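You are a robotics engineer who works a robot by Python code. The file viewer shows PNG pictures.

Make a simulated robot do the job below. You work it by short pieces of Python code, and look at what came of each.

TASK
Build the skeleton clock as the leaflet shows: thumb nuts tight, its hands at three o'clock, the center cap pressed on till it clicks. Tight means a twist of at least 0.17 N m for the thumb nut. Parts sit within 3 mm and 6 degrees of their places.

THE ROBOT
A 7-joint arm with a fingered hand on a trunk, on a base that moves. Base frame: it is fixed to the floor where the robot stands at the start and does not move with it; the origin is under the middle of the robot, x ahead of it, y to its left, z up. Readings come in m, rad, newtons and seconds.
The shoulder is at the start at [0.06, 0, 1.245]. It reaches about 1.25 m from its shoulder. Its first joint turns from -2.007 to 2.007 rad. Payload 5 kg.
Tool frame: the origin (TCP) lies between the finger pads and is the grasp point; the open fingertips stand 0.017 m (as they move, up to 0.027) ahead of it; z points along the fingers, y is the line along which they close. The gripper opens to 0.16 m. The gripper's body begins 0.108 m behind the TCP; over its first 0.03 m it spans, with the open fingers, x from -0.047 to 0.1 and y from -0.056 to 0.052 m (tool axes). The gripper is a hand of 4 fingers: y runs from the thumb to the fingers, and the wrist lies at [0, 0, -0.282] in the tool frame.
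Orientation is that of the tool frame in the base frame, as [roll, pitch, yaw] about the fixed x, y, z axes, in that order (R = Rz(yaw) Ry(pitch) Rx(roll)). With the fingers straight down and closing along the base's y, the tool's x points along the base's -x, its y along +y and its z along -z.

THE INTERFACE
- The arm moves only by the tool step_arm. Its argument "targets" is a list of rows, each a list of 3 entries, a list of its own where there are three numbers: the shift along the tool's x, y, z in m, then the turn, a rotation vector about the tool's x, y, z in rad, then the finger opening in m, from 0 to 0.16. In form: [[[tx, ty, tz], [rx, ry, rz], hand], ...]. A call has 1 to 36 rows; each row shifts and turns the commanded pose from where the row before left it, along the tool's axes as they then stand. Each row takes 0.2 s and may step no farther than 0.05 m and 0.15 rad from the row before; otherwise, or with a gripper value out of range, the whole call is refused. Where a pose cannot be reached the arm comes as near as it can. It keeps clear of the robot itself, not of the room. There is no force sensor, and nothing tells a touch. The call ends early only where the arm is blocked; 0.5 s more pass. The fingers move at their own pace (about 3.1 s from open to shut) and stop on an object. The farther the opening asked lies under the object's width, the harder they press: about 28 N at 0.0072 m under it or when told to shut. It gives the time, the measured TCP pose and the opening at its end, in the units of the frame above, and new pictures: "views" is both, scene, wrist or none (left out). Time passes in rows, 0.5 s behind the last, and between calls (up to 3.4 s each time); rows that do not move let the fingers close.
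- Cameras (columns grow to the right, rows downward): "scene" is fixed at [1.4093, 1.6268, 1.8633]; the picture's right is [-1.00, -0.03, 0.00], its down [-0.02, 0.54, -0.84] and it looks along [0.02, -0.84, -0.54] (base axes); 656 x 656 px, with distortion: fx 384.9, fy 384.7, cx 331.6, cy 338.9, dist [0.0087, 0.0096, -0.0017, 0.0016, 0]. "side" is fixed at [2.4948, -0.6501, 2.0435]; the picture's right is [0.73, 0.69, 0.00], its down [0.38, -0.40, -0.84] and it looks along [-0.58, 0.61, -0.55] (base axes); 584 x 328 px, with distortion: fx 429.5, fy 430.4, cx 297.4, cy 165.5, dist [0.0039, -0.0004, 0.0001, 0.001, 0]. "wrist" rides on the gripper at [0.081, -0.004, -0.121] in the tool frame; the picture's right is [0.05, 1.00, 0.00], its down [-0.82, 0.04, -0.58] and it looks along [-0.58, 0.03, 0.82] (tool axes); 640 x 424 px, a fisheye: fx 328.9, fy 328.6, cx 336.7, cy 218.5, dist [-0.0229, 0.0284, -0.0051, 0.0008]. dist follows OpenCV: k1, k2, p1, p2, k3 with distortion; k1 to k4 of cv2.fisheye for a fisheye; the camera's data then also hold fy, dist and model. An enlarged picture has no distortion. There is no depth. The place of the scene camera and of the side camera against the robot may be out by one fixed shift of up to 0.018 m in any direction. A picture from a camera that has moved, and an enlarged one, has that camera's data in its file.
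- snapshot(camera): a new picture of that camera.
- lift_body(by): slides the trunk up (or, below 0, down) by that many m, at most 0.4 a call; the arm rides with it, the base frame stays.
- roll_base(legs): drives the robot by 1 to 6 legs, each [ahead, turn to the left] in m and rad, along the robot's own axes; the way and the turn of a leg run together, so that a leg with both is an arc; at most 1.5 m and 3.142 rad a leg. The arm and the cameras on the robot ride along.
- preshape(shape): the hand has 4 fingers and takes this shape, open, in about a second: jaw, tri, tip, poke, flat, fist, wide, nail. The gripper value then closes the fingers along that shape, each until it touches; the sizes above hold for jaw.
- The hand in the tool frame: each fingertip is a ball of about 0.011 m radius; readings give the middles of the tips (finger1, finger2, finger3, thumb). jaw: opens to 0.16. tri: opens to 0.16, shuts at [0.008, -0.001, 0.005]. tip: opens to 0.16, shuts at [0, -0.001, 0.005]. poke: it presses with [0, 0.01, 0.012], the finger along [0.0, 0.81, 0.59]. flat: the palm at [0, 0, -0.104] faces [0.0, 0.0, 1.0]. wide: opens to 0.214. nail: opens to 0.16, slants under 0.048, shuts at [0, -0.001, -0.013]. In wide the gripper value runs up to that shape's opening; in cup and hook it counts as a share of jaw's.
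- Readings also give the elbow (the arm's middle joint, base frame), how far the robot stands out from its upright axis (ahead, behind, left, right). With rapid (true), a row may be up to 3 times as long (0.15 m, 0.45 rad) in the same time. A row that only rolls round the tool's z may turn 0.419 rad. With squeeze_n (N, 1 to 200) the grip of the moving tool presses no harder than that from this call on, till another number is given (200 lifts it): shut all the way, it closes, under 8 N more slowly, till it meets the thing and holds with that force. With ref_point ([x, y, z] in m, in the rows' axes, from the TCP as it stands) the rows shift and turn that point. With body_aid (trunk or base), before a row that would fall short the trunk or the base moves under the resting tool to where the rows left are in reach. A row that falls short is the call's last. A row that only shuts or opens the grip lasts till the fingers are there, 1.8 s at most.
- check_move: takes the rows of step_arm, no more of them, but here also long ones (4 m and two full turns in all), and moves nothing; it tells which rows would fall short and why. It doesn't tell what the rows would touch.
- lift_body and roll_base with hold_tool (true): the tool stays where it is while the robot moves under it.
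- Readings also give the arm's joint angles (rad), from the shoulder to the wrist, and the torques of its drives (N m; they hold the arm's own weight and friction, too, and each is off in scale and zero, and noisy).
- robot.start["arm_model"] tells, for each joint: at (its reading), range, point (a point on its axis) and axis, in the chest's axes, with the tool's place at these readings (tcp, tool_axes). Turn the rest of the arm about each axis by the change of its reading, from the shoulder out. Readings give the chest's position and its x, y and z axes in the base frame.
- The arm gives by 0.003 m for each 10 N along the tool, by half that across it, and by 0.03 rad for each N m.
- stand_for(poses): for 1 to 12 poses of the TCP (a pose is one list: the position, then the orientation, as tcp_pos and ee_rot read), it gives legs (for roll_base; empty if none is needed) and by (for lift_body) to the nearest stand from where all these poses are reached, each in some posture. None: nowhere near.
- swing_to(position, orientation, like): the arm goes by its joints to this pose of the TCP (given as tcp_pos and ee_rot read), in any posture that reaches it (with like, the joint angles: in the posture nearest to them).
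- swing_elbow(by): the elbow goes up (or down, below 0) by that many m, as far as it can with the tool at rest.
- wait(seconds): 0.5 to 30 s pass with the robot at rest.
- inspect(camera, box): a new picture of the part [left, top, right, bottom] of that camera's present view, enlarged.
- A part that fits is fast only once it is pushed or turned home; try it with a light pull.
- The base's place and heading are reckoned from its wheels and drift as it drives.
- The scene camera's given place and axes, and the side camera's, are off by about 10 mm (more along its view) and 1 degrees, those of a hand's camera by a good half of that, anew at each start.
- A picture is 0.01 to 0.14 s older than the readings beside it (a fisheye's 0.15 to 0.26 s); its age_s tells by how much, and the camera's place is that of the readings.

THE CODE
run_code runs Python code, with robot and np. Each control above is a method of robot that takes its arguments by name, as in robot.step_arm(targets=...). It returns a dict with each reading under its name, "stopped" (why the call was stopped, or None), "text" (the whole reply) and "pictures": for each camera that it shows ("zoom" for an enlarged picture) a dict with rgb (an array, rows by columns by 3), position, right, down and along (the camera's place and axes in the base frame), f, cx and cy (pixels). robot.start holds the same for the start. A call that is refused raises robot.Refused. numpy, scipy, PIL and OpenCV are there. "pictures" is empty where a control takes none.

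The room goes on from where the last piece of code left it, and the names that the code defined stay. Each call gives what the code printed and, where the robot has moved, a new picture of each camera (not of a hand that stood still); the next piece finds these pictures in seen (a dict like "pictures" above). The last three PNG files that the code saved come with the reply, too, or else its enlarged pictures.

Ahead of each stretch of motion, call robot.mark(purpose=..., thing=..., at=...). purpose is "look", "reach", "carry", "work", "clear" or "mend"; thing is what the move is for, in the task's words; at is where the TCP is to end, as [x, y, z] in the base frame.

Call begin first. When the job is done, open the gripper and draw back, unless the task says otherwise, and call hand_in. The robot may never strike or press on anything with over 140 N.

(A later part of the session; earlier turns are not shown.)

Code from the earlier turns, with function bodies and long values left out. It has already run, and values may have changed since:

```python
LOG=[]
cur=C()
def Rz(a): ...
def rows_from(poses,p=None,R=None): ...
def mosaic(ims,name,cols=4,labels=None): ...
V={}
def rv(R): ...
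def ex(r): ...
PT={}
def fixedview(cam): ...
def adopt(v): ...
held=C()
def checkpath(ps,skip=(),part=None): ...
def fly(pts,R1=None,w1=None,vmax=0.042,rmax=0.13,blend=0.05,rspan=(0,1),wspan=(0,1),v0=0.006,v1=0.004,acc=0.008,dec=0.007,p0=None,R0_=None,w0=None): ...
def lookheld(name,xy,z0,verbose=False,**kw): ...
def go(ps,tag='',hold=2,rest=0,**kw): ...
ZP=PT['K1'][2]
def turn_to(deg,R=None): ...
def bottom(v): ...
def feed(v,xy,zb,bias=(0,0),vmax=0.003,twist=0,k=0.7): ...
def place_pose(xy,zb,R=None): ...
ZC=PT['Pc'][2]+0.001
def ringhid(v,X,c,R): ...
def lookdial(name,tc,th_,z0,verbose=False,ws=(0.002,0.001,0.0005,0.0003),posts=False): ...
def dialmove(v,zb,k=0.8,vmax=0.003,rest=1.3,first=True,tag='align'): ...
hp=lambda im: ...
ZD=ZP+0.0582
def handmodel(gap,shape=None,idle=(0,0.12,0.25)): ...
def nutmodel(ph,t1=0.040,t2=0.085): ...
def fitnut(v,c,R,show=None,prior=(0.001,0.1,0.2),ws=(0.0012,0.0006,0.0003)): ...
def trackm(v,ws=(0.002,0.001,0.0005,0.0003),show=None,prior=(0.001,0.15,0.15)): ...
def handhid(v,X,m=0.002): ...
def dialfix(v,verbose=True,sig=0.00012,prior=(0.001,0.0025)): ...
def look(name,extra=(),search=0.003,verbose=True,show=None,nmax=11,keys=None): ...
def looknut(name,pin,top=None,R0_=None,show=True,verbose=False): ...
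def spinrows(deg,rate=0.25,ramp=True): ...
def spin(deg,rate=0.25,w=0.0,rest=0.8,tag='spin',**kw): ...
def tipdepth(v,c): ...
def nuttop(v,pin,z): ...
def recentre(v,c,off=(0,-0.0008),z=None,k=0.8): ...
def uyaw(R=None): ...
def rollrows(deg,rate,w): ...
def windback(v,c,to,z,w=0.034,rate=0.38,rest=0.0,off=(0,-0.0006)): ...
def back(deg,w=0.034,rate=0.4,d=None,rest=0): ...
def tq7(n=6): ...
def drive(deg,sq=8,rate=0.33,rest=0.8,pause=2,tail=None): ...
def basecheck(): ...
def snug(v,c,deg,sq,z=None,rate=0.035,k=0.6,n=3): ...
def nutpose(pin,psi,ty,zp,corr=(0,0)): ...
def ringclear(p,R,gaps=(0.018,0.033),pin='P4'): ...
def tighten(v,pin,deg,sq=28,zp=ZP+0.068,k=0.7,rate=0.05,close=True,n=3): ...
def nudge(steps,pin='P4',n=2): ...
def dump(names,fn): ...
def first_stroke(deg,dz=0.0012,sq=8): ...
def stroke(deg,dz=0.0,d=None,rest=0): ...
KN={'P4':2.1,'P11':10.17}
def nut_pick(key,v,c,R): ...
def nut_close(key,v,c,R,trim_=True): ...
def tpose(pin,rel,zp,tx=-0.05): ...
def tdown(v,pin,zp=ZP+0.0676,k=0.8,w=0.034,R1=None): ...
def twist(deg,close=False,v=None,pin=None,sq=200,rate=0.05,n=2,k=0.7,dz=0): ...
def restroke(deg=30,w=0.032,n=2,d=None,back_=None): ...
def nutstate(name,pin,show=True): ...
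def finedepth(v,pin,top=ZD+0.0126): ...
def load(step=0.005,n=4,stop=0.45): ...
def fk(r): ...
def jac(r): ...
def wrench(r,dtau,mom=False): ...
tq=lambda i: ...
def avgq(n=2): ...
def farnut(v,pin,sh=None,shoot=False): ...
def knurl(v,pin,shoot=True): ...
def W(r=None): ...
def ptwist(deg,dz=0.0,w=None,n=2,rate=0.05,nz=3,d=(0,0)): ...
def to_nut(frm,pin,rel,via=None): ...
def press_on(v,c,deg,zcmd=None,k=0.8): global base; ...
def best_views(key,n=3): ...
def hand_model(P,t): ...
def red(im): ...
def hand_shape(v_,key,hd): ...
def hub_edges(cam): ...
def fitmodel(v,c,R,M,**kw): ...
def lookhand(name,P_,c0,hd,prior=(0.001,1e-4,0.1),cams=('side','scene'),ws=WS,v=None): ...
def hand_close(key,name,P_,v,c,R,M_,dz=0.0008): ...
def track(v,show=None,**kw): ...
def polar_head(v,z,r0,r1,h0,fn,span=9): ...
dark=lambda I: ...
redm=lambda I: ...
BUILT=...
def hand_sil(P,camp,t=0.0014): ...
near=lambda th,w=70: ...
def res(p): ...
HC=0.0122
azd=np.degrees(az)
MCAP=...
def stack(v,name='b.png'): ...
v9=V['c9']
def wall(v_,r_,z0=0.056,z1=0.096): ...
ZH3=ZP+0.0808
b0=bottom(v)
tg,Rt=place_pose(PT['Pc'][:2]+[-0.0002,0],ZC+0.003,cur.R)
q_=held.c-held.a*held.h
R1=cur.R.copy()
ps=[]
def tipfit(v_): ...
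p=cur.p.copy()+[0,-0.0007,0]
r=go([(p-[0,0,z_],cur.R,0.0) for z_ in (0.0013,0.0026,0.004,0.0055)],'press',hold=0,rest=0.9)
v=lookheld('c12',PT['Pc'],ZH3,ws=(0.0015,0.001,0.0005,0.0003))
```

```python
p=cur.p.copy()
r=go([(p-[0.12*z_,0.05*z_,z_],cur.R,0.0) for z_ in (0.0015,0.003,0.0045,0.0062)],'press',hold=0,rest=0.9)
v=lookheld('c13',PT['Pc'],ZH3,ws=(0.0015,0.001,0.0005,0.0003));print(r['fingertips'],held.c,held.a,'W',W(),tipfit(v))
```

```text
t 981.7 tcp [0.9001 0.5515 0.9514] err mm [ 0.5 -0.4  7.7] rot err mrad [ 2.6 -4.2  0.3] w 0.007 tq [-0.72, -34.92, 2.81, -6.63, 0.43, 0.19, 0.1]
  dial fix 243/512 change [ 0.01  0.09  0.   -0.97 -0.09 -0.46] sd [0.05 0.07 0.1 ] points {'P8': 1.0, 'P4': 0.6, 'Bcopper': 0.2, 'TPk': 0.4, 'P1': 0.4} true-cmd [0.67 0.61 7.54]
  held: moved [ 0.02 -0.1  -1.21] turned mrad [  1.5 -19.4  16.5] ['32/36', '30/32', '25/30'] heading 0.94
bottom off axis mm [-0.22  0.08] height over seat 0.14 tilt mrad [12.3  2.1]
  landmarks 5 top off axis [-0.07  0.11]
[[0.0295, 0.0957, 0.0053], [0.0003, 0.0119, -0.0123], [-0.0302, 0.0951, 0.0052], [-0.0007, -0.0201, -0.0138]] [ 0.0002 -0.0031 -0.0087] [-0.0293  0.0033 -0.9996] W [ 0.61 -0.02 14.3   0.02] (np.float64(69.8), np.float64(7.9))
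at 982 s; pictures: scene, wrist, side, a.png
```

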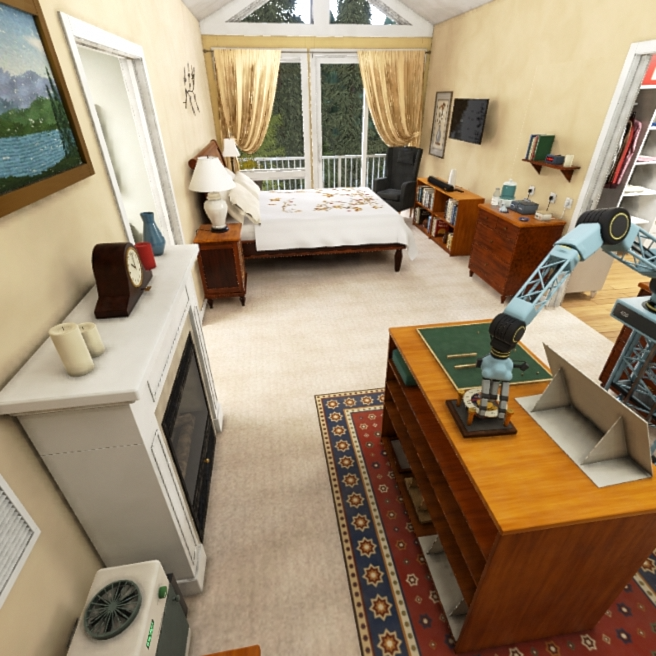

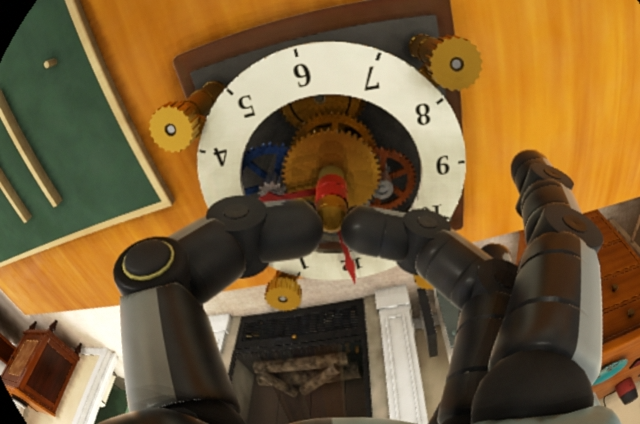

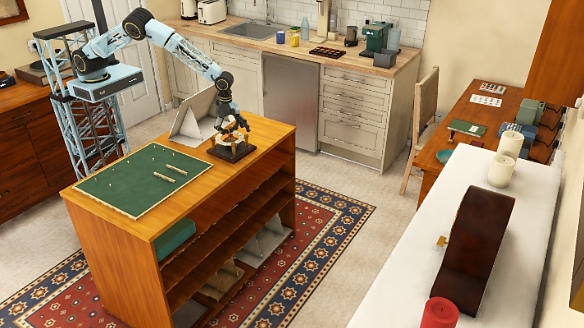

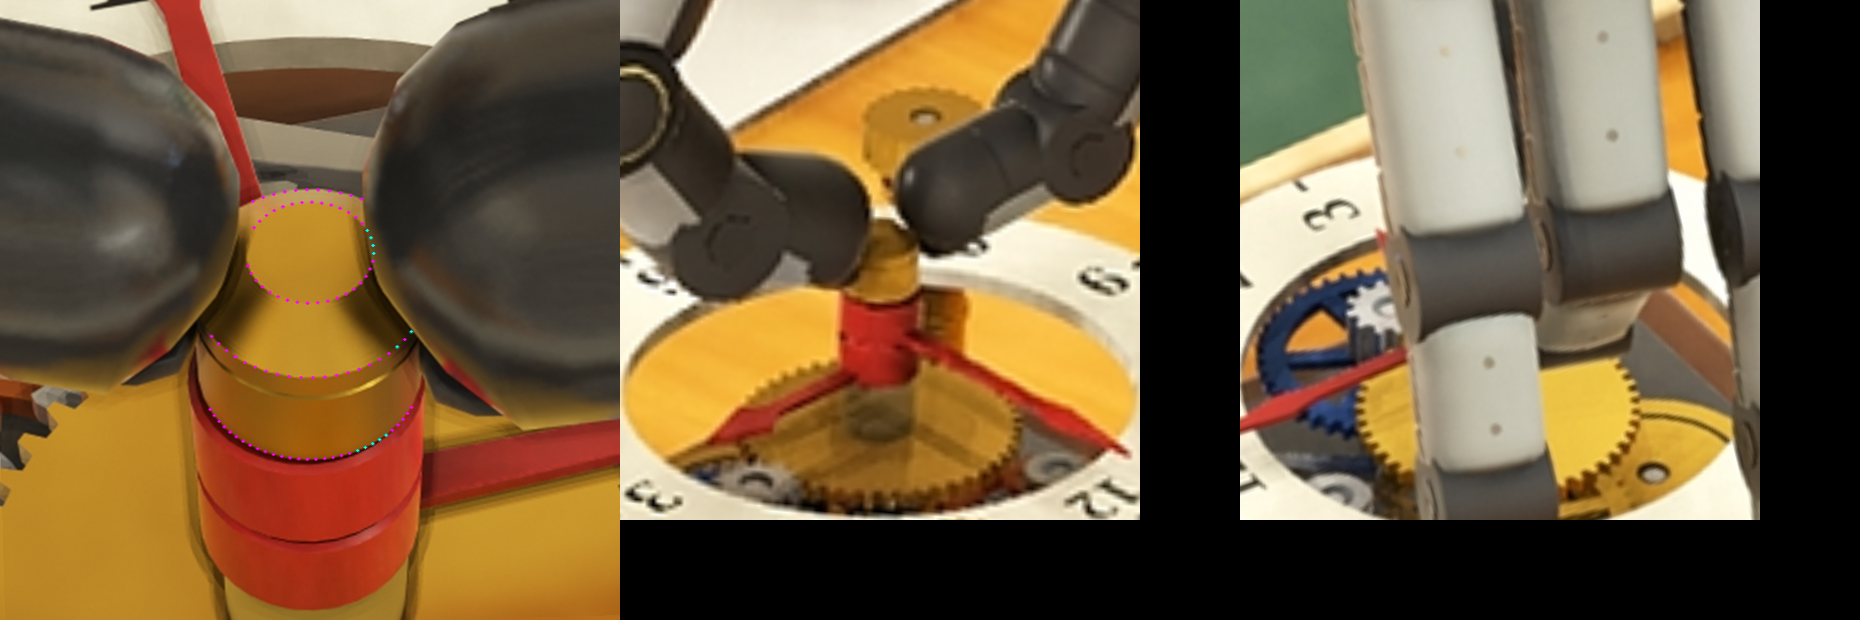

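```python
p=cur.p.copy()
r=go([(p+[0,0,z_],cur.R,0.0) for z_ in (0.003,0.006,0.008,0.0093,0.0103)],'pull',hold=0,rest=0.9,squeeze_n=3)
def capnow(name):
    c0=np.r_[PT['Pc'][:2]+[-0.0001,0.0001],ZH3+HC+0.0002];v_=look(name,extra=[c0],verbose=False);v_.shoot(c0,60);sh=[]
    a0=np.degrees(np.arctan2(*(v_.p-c0)[[1,0]]))-azd
    c,R,info=fitmodel(v_,c0,Rz(np.radians(a0)),MCAP,ws=(0.001,0.0005,0.0003),show=sh,half=0.02,prior=(0.001,0.1,0.01))
    print('cap bottom off home mm',np.round((c-R[:,2]*HC-np.r_[PT['Pc'][:2],ZH3])*1e3,2),'tilt',np.round(R[:2,2]*1e3),info,'top in tool',np.round(v_.tR.T@(c-v_.tp)*1e3,2),'W',W(),'minute tip',tipfit(v_))
    f=fixedview('side');f.shoot(c0);sh.append(f.virt(c0-[0,0,0.01],0.035,620));mosaic(sh,'a.png',2);return v_
v=capnow('c14');print(r['fingertips'])
```

```text
t 984.0 tcp [0.8994 0.5507 0.9532] err mm [-0.2 -1.2 -0.8] rot err mrad [ 2.  -1.1  2.3] w 0.005 tq [-0.68, -46.87, 5.49, -10.95, 0.45, 0.63, 0.07]
  dial fix 199/519 change [ 0.02  0.09  0.   -0.96 -0.08 -0.39] sd [0.05 0.08 0.1 ] points {'P8': 0.9, 'P4': 0.7, 'Bcopper': 0.3, 'TPk': 0.5, 'P1': 0.5} true-cmd [ 0.17 -0.25 -1.2 ]
cap bottom off home mm [-0.25  0.06  0.16] tilt [11. -0.] ['24/27', '29/29', '25/30'] top in tool [-0.09 -2.19 -7.12] W [ 1.94 -0.85 -1.4  -0.01] minute tip (np.float64(69.9), np.float64(7.9))
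[[0.0295, 0.1102, -0.0035], [-0.0006, 0.0126, -0.0112], [-0.0295, 0.11, -0.0036], [-0.0001, -0.0182, -0.0126]]
at 984 s; pictures: scene, wrist, side, a.png
```

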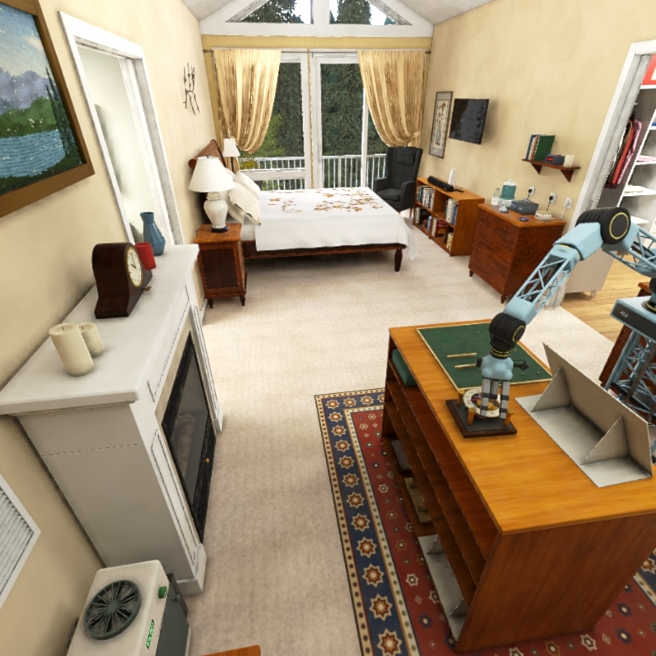

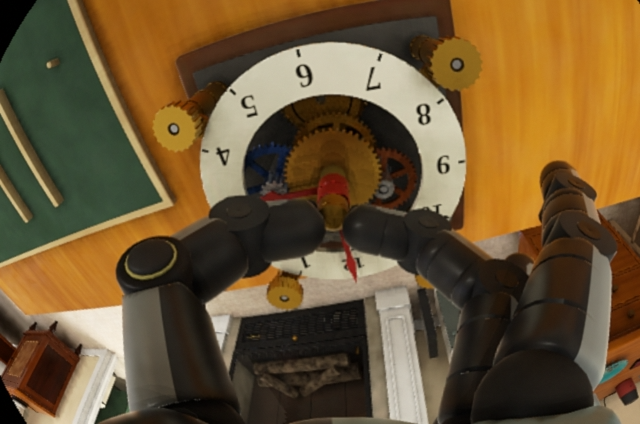

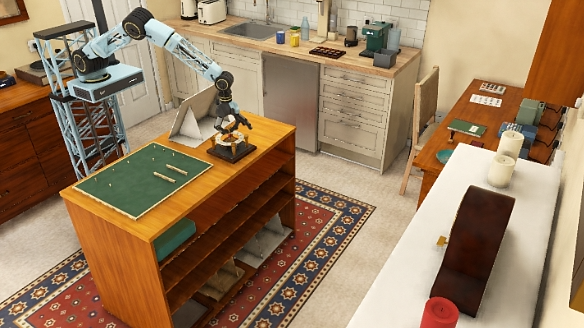

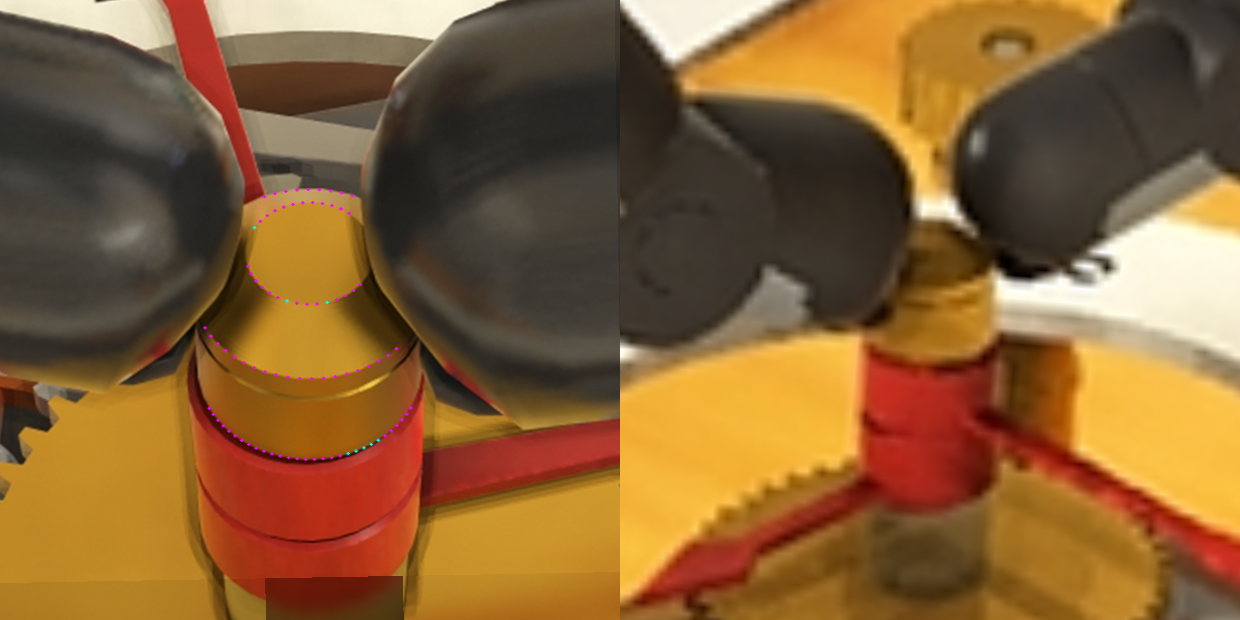

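```python
p=cur.p.copy()
r=go([(p+[0.0003*z_/0.0016,0.0002*z_/0.0016,z_],cur.R,0.0) for z_ in (0.0008,0.0016)],'pull',hold=0,rest=0.9)
v=capnow('c15');print(r['fingertips'])
```

```text
t 985.4 tcp [0.8994 0.5512 0.9537] err mm [-0.5 -0.9 -1.9] rot err mrad [ 0.8 -0.9  2.3] w 0.0043 tq [-1.49, -49.8, 7.56, -13.12, 0.64, 0.11, 0.07]
  dial fix 232/520 change [ 0.01  0.1  -0.   -1.09 -0.11 -0.46] sd [0.05 0.08 0.1 ] points {'P8': 1.0, 'P4': 0.8, 'Bcopper': 0.2, 'TPk': 0.4, 'P1': 0.3} true-cmd [-0.07  0.   -2.33]
cap bottom off home mm [-0.24  0.08  0.17] tilt [11.  2.] ['20/21', '25/25', '26/30'] top in tool [-0.09 -2.61 -6.65] W [ 1.21  1.1  -4.9  -0.01] minute tip (np.float64(69.9), np.float64(7.9))
[[0.0295, 0.1102, -0.0035], [-0.0004, 0.0114, -0.0108], [-0.0295, 0.11, -0.0036], [-0.0001, -0.0182, -0.0126]]
at 985 s; pictures: scene, wrist, side, a.png
```

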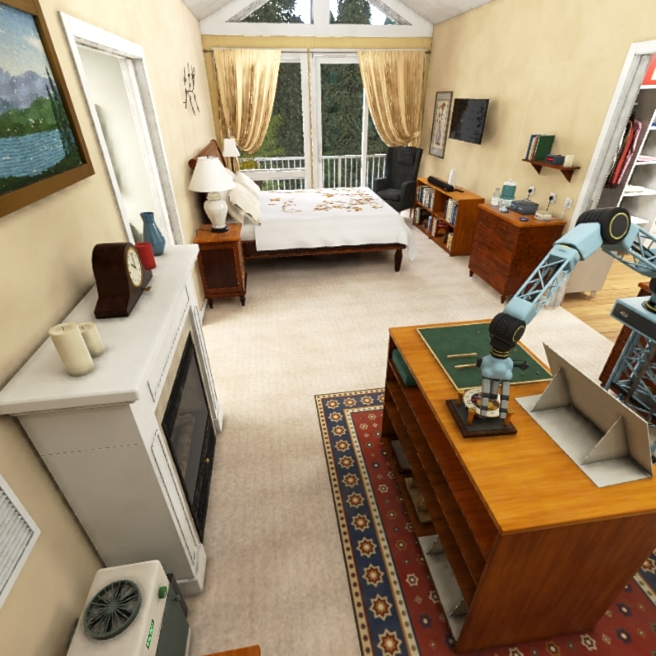

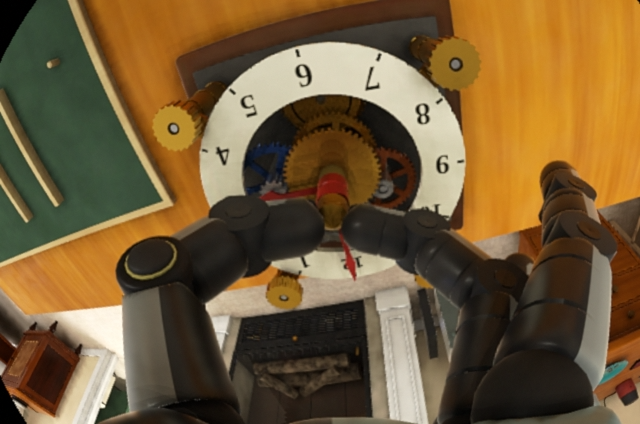

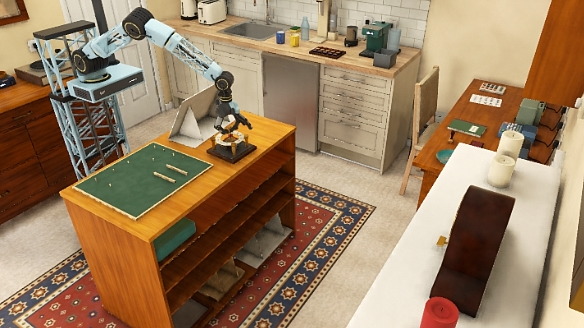

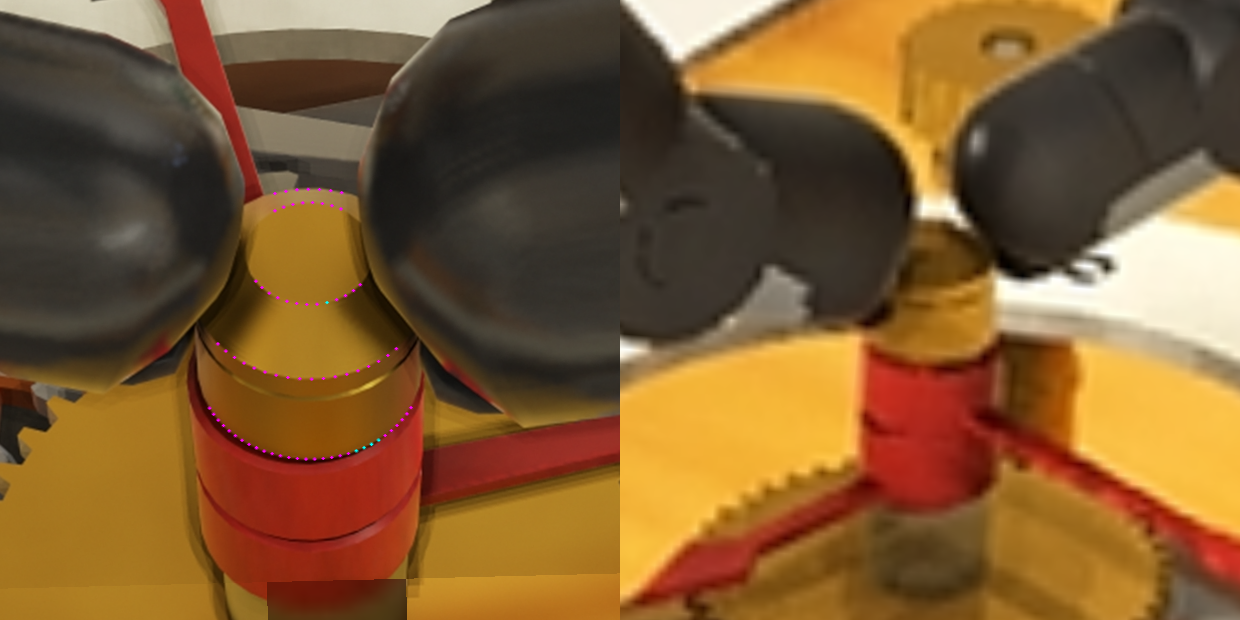

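```python
robot.mark(purpose='clear',thing='center cap',at=list(cur.p+[0,0,0.1]))
p=cur.p-[0,0,0.002]
r=go([(p,cur.R,0.0),(p,cur.R,0.036)],'open',hold=0,rest=0.6);held.on=False
v=capnow('c16');print(r['fingertips'])
print(KN)
```

```text
t 987.9 tcp [0.8995 0.5519 0.9522] err mm [-0.4 -0.2 -1.4] rot err mrad [ 0.8 -0.9  2.3] w 0.0355 tq [-0.18, -46.9, 4.65, -12.12, 0.08, 0.19, 0.06]
  dial fix 272/468 change [ 0.01  0.12 -0.   -1.4  -0.46 -0.59] sd [0.06 0.08 0.09] points {'P8': 1.2, 'P4': 0.9, 'Bcopper': 0.1, 'TPk': 0.2, 'P11': 0.6} true-cmd [-1.35 -0.24 -0.55]
cap bottom off home mm [-0.14  0.08  0.04] tilt [12.  1.] ['34/40', '63/64', '25/30'] top in tool [-1.44 -2.19 -6.73] W [-0.21 -0.66 -0.76 -0.02] minute tip (np.float64(69.9), np.float64(7.9))
[[0.0296, 0.1235, -0.0138], [0.0002, 0.0269, -0.0119], [-0.0293, 0.1242, -0.014], [0.0001, -0.0315, -0.0137]]
{'P4': 7.54, 'P11': 5.85, 'P1': 1.5, 'P8': 11.76}
at 988 s; pictures: scene, wrist, side, a.png
```

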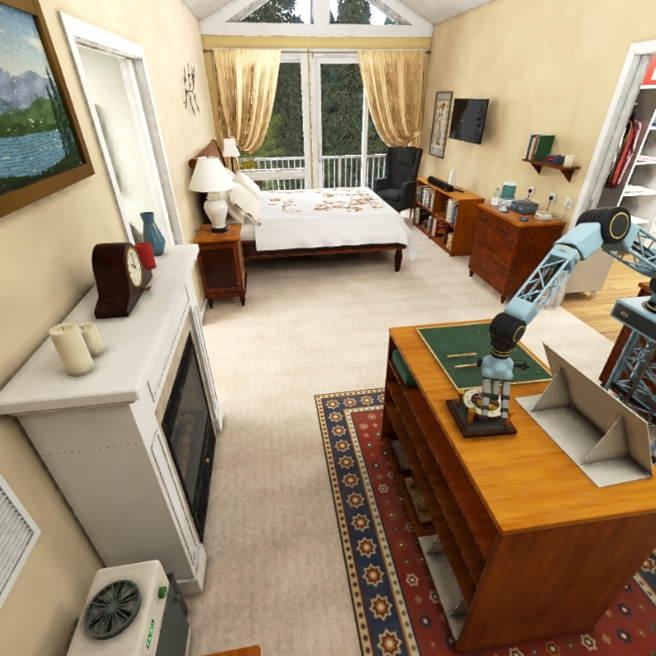

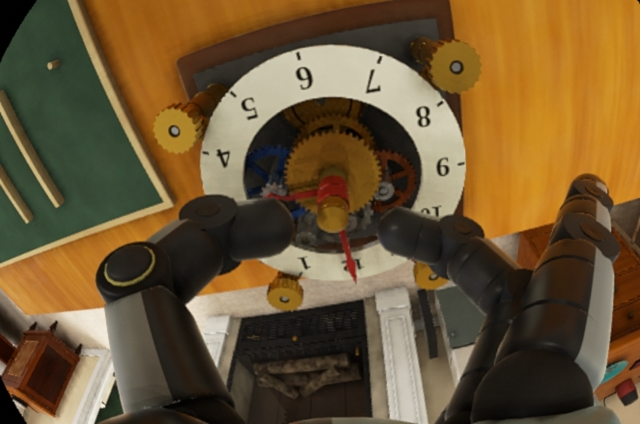

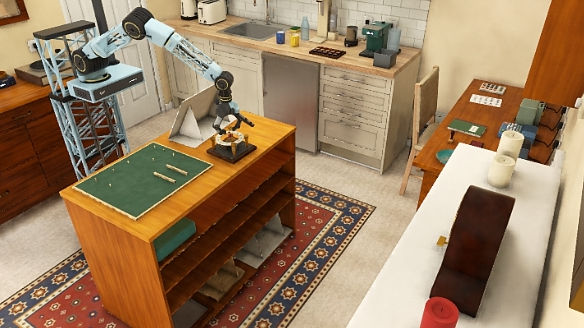

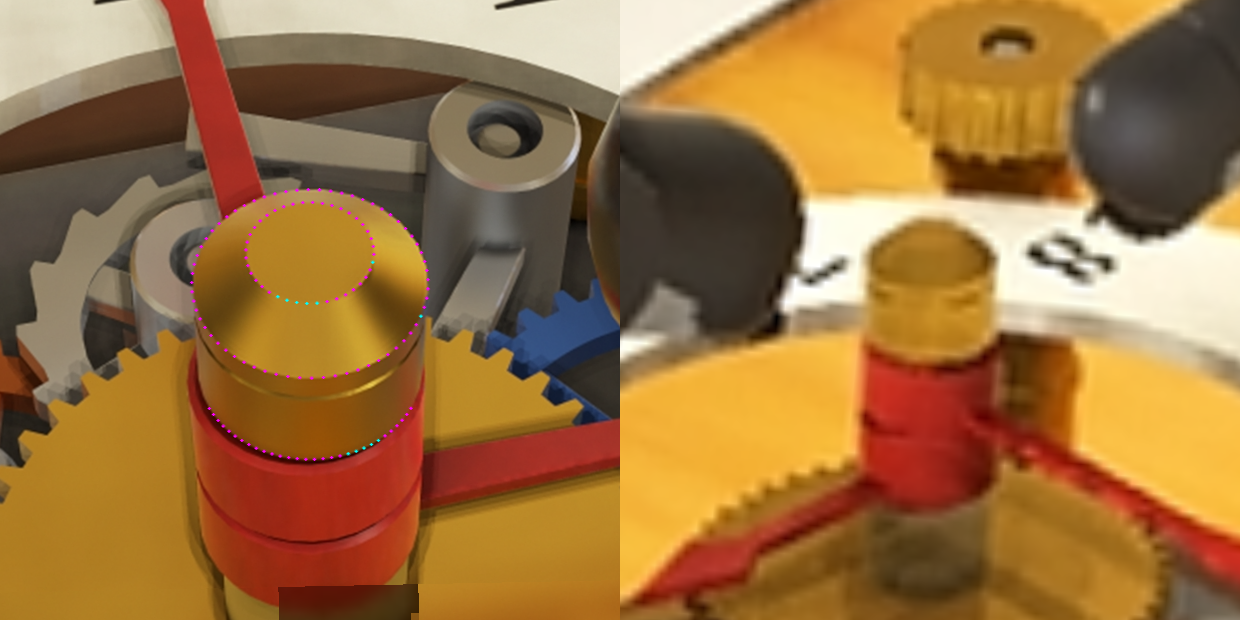

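```python
adopt(v);p=cur.p.copy();BUILT.append(('cap',PT['Pc'].copy(),0.0075,ZH3,ZH3+HC))
ps=fly([p+[0,0,0.05],p+[0.0,-0.015,0.15]],cur.R if False else turn_to(-8,cur.R),0.16,wspan=(0.25,1.0),v0=0.006,vmax=0.02,blend=0.02)
checkpath(ps,skip=('plate',));print(robot.check_move(targets=rows_from(ps))['text'].split('\n')[0]);print([(round((q_[0][2]-p[2])*1e3),round(q_[2],3)) for q_ in ps])
```

```text
rows 10 least clearance mm 10.6 cap row 0 leaflet 133
every row is in reach
[(9, np.float64(0.036)), (24, np.float64(0.036)), (42, np.float64(0.041)), (61, np.float64(0.062)), (79, np.float64(0.081)), (96, np.float64(0.101)), (115, np.float64(0.121)), (132, np.float64(0.14)), (144, np.float64(0.153)), (150, np.float64(0.16))]
at 988 s; pictures: scene, wrist, side
```

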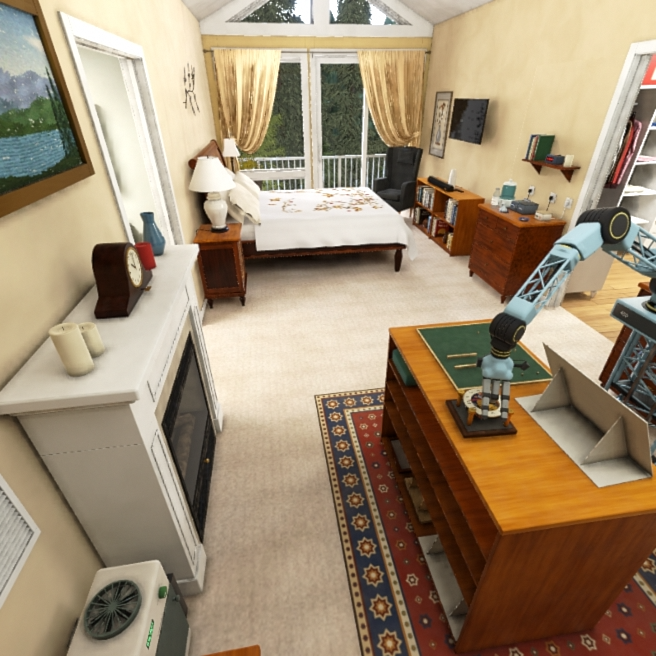

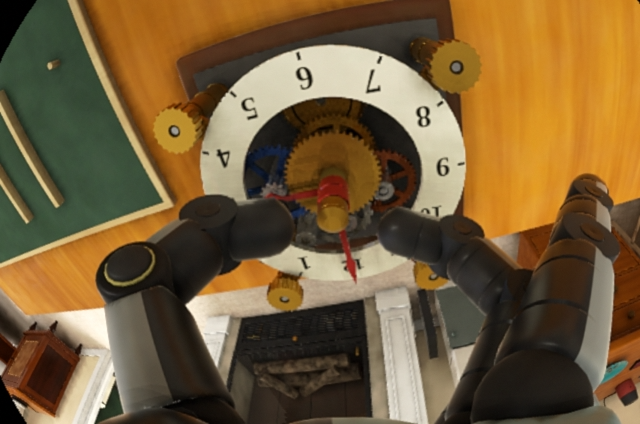

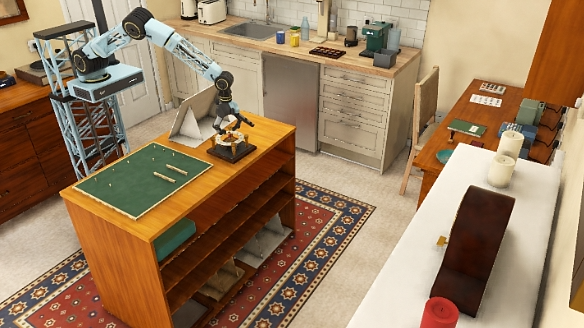

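```python
for pin in ('P8','P4','P1'):
    try: print(pin,knurl(v,pin),'was',KN[pin])
    except Exception as e: print(pin,'err',e)
robot.mark(purpose='clear',thing='center cap',at=list(ps[-1][0]))
r=go(ps,'draw back',hold=0,rest=2.0);print(r['fingertips'])
c0=np.r_[PT['Pc'][:2],ZD];v=look('end',extra=[c0],verbose=False);v.shoot(c0,300);v.shoot(c0,130)
for hd in (8,-82): v.shoot(c0+0.052*np.array([np.cos(np.radians(hd)),np.sin(np.radians(hd)),0]),90)
print('minute',polar_head(v,ZP+0.0712,0.030,0.058,8,redm),'tick 12',polar_head(v,ZD,0.0705,0.0735,8,dark,4))
print('hour',polar_head(v,ZP+0.0630,0.018,0.038,-82,redm,16),'tick 3',polar_head(v,ZD,0.0705,0.0735,-82,dark,4))
ims=[v.virt(c0,0.125,900)];f=fixedview('side');f.shoot(c0-[0,0,0.02],60);ims.append(f.virt(c0-[0,0,0.02],0.125,900));mosaic(ims,'a.png',2)
```

```text
P8 (np.float64(13.22), np.float64(0.855)) was 11.76
P4 (np.float64(8.71), np.float64(0.869)) was 7.54
P1 (np.float64(2.61), np.float64(0.855)) was 1.5
t 992.7 tcp [0.8998 0.5369 1.104 ] err mm [1.3 0.  1. ] rot err mrad [ 1.2 -0.3  2.3] w 0.1595 tq [-0.15, -44.19, 4.62, -13.72, 0.15, 0.2, 0.09]
[[0.0296, 0.1235, -0.0138], [-0.0008, 0.0912, 0.0058], [-0.0293, 0.1242, -0.014], [0.0003, -0.0931, 0.0042]]
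  dial fix 590/742 change [ 0.    0.04  0.01  0.13 -0.04 -0.2 ] sd [0.28 0.33 0.18] points {'P8': 0.6, 'P4': 0.7, 'P11': 0.7, 'P1': 0.9, 'Bcopper': 0.5} true-cmd [0.83 0.28 1.02]
minute (8.07, 4.8) tick 12 (7.37, 1.1)
hour (-82.9, 10.7) tick 3 (-81.89, 1.1)
at 993 s; pictures: scene, wrist, side, a.png
```

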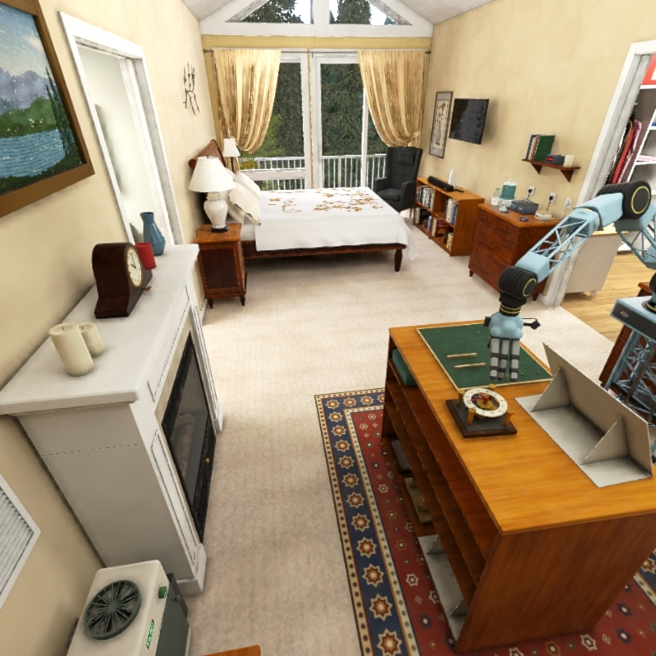

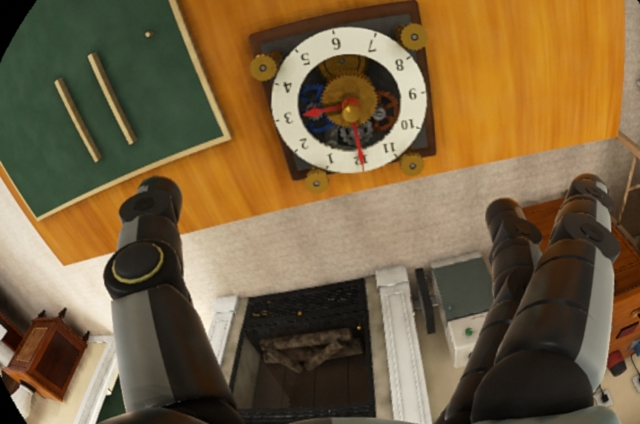

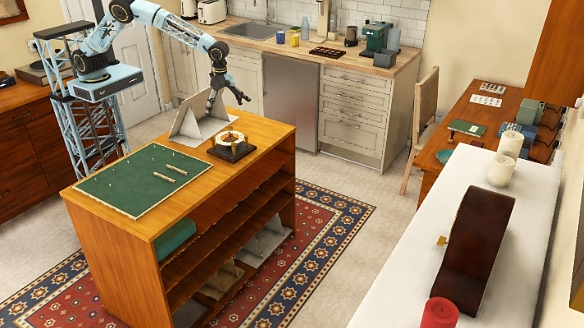

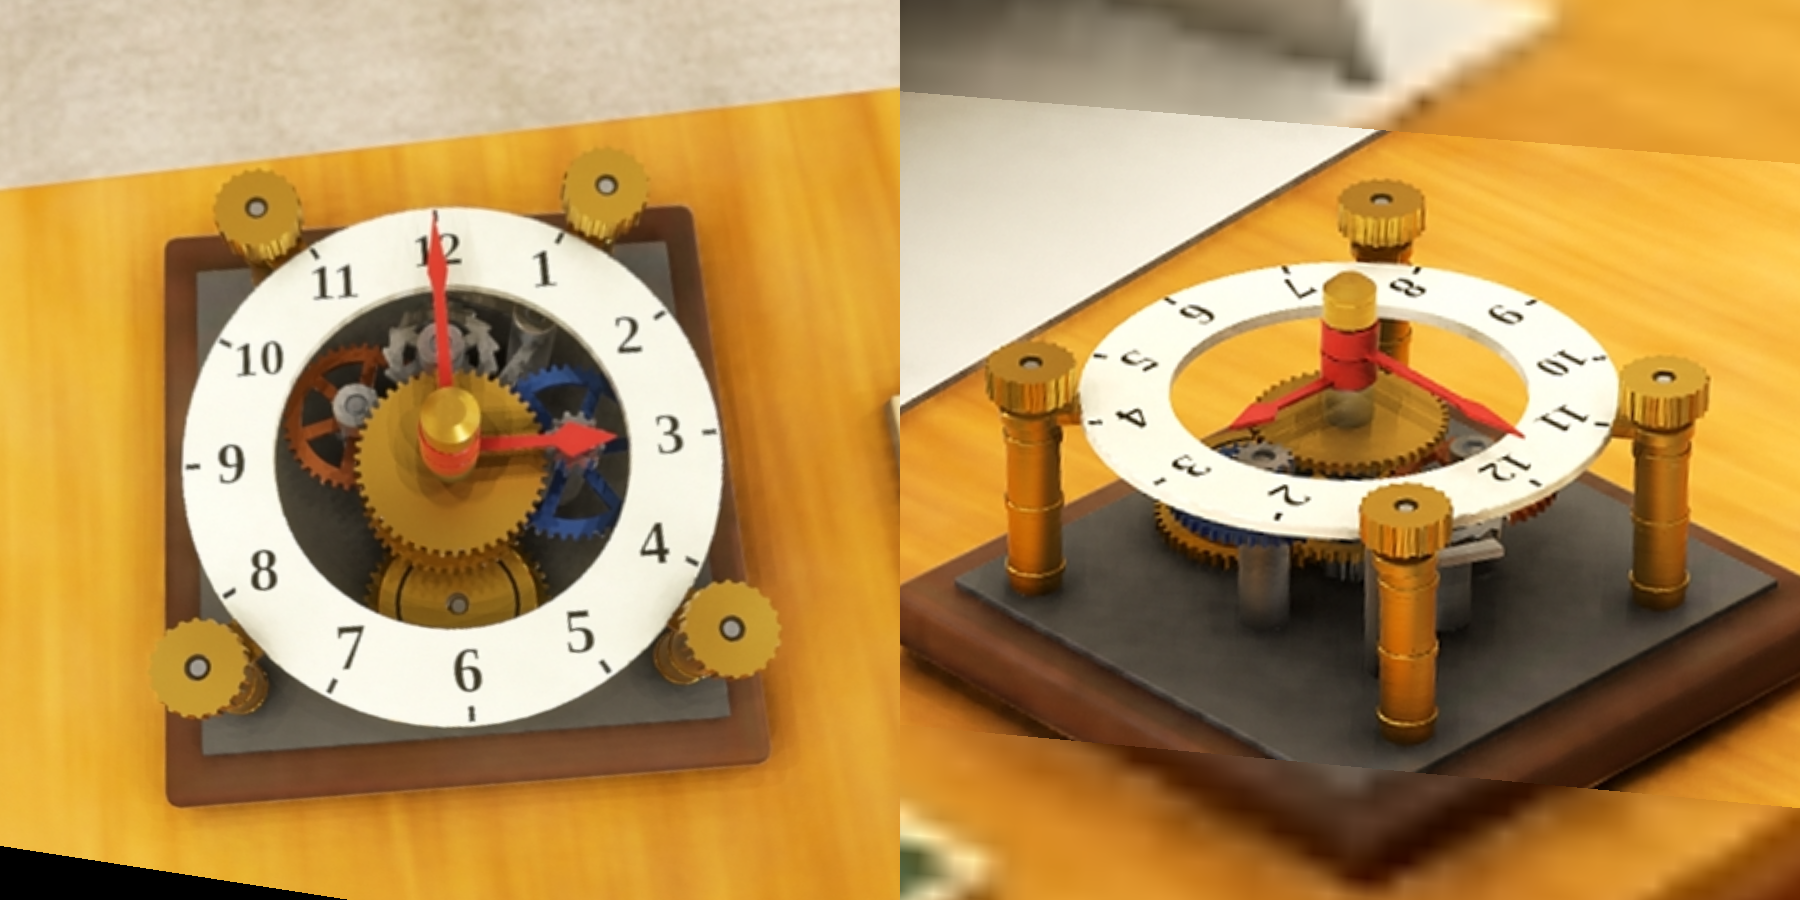

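```python
print(type(LOG),len(LOG));e=LOG[-1];print(type(e),(list(e) if isinstance(e,dict) else [type(x) for x in e]))
ks=list(V);i0=ks.index('m1');print(ks[max(0,i0-110):i0])
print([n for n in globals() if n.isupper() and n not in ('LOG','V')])
```

```text
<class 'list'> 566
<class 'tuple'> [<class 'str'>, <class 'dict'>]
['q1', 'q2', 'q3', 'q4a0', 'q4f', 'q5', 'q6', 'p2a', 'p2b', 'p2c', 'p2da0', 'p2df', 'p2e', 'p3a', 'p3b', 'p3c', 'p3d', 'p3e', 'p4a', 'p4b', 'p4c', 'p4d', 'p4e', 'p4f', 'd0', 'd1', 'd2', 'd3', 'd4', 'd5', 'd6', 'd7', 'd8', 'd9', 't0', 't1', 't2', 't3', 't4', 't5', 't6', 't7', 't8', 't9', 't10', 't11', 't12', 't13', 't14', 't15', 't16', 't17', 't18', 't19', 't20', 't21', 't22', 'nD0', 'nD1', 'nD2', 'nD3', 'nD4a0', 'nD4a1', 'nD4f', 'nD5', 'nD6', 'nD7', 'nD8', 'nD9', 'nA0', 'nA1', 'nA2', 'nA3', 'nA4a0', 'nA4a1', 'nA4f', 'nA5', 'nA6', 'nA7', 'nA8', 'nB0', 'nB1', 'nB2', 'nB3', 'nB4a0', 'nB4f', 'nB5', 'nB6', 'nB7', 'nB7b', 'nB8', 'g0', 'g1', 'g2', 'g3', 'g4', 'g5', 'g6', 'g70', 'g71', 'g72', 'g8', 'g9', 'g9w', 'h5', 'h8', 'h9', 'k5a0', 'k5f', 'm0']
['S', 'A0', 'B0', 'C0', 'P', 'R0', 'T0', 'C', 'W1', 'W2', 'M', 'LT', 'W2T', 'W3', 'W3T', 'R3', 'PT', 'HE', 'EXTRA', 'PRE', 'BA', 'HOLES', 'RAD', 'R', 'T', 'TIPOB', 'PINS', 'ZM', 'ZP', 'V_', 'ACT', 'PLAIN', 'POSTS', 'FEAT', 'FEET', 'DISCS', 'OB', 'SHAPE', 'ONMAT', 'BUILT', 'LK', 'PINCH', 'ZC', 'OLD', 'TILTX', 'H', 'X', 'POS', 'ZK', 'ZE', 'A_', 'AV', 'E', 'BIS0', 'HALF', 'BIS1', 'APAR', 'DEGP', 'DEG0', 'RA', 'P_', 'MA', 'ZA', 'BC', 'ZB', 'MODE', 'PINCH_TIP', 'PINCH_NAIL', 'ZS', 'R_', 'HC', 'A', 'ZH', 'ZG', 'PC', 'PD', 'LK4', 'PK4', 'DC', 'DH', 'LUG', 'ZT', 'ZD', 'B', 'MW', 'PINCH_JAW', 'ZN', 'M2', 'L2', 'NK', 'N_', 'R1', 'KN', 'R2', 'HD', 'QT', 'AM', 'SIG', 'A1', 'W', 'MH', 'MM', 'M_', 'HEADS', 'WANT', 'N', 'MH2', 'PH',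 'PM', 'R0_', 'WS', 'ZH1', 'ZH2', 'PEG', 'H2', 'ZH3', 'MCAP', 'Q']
at 993 s; pictures: none, as the robot has not moved
```

```python
r0=LOG[-1][1];tk=[k for k in r0 if 'time' in k.lower()][0];print(list(r0))
tv={k:V[k].read.get(tk) for k in ks if hasattr(V[k],'read') and V[k].read}
print({k:round(tv[k]) for k in ('t16','t17','t18','t19','t20','t21','t22','nD8','nD9','nA7','nA8','nB7','nB8','g0','g1','g2','g3','g4','g5','g6','g70','g71','g72','g8','g9','g9w','h5') if k in tv})
t0=tv['nB8']
for tag,r_ in LOG:
    if tk in r_ and t0-3<r_[tk]<tv['g9w']+1 and 'joint torques' in r_:
        print(tag[:7],round(r_[tk]),round(np.degrees(r_['joint angles'][6]),1),round(r_['joint torques'][6],2),round(r_['joint torques'][1]),end=' | ')
```

```text
['stopped', 'text', 'time_s', 'tcp_pos', 'ee_rot', 'width', 'shape', 'fingertips', 'joint angles', 'joint torques', 'elbow', 'trunk travel left (down, up)', 'robot x, y, heading', 'stands out', 'chest position', 'chest axes', 'pictures']
{'t16': 496, 't17': 507, 't18': 510, 't19': 516, 't20': 520, 't21': 526, 't22': 531, 'nD8': 601, 'nD9': 614, 'nA7': 667, 'nA8': 693, 'nB7': 746, 'nB8': 771, 'g0': 782, 'g1': 785, 'g2': 791, 'g3': 794, 'g4': 804, 'g5': 811, 'g6': 817, 'g70': 818, 'g71': 819, 'g72': 820, 'g8': 824, 'g9': 830, 'g9w': 836, 'h5': 860}
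drive 770 166.4 0.13 -42 | wait 771 166.4 0.12 -43 | open 773 166.1 0.07 -45 | wait 773 166.1 0.07 -45 | up 775 131.4 0.16 -45 | preshap 776 131.5 0.09 -45 | pinch o 782 131.2 0.12 -45 | wait 782 131.2 0.08 -45 | down 784 131.1 0.13 -46 | wait 785 131.1 0.09 -46 | wait 785 131.1 0.09 -46 | wait 786 131.1 0.09 -46 | tighten 790 142.4 0.12 -49 | wait 790 142.5 0.16 -50 | wait 791 142.5 0.14 -49 | tighten 793 154.8 0.16 -50 | wait 794 154.8 0.18 -50 | wait 794 154.8 0.17 -50 | regrip 797 130.3 0.1 -46 | tighten 802 154.6 0.27 -49 | wait 803 154.6 0.29 -49 | wait 804 154.7 0.29 -49 | regrip 806 136.9 0.1 -46 | tighten 810 148.1 0.06 -47 | wait 810 148.1 0.2 -48 | wait 811 148.1 0.22 -47 | wait 812 148.1 0.23 -47 | wait 812 148.1 0.28 -48 | wait 812 148.1 0.22 -48 | load 813 148.1 0.23 -48 | wait 814 148.2 0.25 -47 | load 815 148.4 0.27 -49 | wait 816 148.4 0.25 -49 | load 816 148.6 0.25 -49 | wait 817 148.7 0.23 -49 | press 817 148.7 0.19 -44 | wait 818 148.7 0.27 -44 | press 818 148.7 0.22 -41 | wait 819 148.6 0.25 -41 | press 820 148.7 0.27 -38 | wait 820 148.7 0.27 -38 | load 821 148.7 0.23 -38 | wait 821 148.7 0.24 -38 | load 822 149.2 0.23 -38 | wait 822 149.2 0.26 -38 | load 823 149.5 0.27 -38 | wait 823 149.5 0.23 -38 | load 824 149.5 0.28 -37 | wait 824 149.5 0.26 -37 | to the  829 131.9 0.16 -45 | wait 830 132.0 0.07 -45 | wait 836 132.0 0.1 -45 |
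at 993 s; pictures: none, as the robot has not moved
```

```python
def kn2(v_,pin):
    c0=np.r_[PT[pin][:2],ZD+0.0127];c,R,info=fitnut(v_,c0,np.eye(3),prior=(0.0007,0.005,0.3));return round(np.degrees(np.arctan2(R[1,0],R[0,0]))%18,1),info
for k in ('t15','t16','t17','t18','t19','t20','t21','t22','nD7','nD8','nD9','nA7','nA8','nB7b','nB8','g0','g1','g2','g3','g4','g5','g6','g72','g8','g9','g9w'):
    v_=V[k];pin=min(('P1','P4','P8','P11'),key=lambda q:np.linalg.norm(PT[q][:2]-v_.tp[:2]))
    try: o_=kn2(v_,pin)
    except Exception as e: o_='err'
    print(k,round(tv[k]),pin,'j7',round(np.degrees(v_.read['joint angles'][6]),1),'tq',round(v_.read['joint torques'][6],2),'t2',round(v_.read['joint torques'][1]),o_)
for pin in ('P11','P1','P4','P8'): print(pin,knurl(v,pin),KN[pin])
```

```text
t15 489 P4 j7 -160.3 tq 0.11 t2 -43 (np.float64(6.2), ['36/36', '72/80'])
t16 496 P4 j7 155.5 tq 0.1 t2 -40 (np.float64(4.1), ['36/36', '52/52'])
t17 507 P4 j7 4.6 tq 0.14 t2 -42 (np.float64(15.6), ['36/36', '53/53'])
t18 510 P4 j7 40.4 tq 0.11 t2 -42 (np.float64(15.7), ['36/36', '53/58'])
t19 516 P4 j7 51.7 tq 0.14 t2 -40 (np.float64(13.2), ['36/36', '47/51'])
t20 520 P4 j7 13.5 tq 0.08 t2 -43 (np.float64(13.8), ['31/36', '74/80'])
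t21 526 P4 j7 33.9 tq 0.18 t2 -44 (np.float64(2.0), ['20/36', '40/56'])
t22 531 P4 j7 43.8 tq 0.1 t2 -42 (np.float64(2.2), ['23/36', '43/54'])
nD7 594 P11 j7 -170.1 tq 0.11 t2 -52 (np.float64(1.4), ['36/36', '74/80'])
nD8 601 P11 j7 172.8 tq 0.1 t2 -48 (np.float64(1.1), ['36/36', '47/51'])
nD9 614 P11 j7 173.1 tq 0.15 t2 -46 (np.float64(10.2), ['36/36', '49/50'])
nA7 667 P1 j7 172.9 tq 0.09 t2 -48 (np.float64(14.3), ['36/36', '51/55'])
nA8 693 P1 j7 173.3 tq 0.1 t2 -46 (np.float64(0.6), ['36/36', '54/54'])
nB7b 746 P8 j7 164.1 tq 0.07 t2 -44 (np.float64(5.5), ['36/36', '50/52'])
nB8 771 P8 j7 166.4 tq 0.12 t2 -43 (np.float64(10.5), ['36/36', '45/50'])
g0 782 P8 j7 131.2 tq 0.08 t2 -45 (np.float64(10.6), ['36/36', '77/80'])
g1 785 P8 j7 131.1 tq 0.09 t2 -46 (np.float64(10.5), ['36/36', '72/80'])
g2 791 P8 j7 142.5 tq 0.14 t2 -49 (np.float64(13.2), ['36/36', '56/58'])
g3 794 P8 j7 154.8 tq 0.17 t2 -50 (np.float64(16.9), ['36/36', '53/54'])
g4 804 P8 j7 154.7 tq 0.29 t2 -49 (np.float64(8.2), ['36/36', '49/53'])
g5 811 P8 j7 148.1 tq 0.22 t2 -47 (np.float64(8.2), ['36/36', '47/50'])
g6 817 P8 j7 148.7 tq 0.23 t2 -49 (np.float64(8.1), ['36/36', '47/50'])
g72 820 P8 j7 148.7 tq 0.27 t2 -38 (np.float64(8.1), ['36/36', '50/55'])
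g8 824 P8 j7 149.5 tq 0.26 t2 -37 (np.float64(8.0), ['36/36', '51/55'])
g9 830 P8 j7 132.0 tq 0.07 t2 -45 (np.float64(8.7), ['36/36', '38/39'])
g9w 836 P8 j7 132.0 tq 0.1 t2 -45 (np.float64(8.8), ['36/36', '37/39'])
P11 (np.float64(7.12), np.float64(0.862)) 5.85
P1 (np.float64(2.59), np.float64(0.844)) 1.5
P4 (np.float64(8.73), np.float64(0.83)) 7.54
P8 (np.float64(13.18), np.float64(0.857)) 11.76
at 993 s; pictures: 3860_zoom.png, 3861_zoom.png, 3862_zoom.png
```

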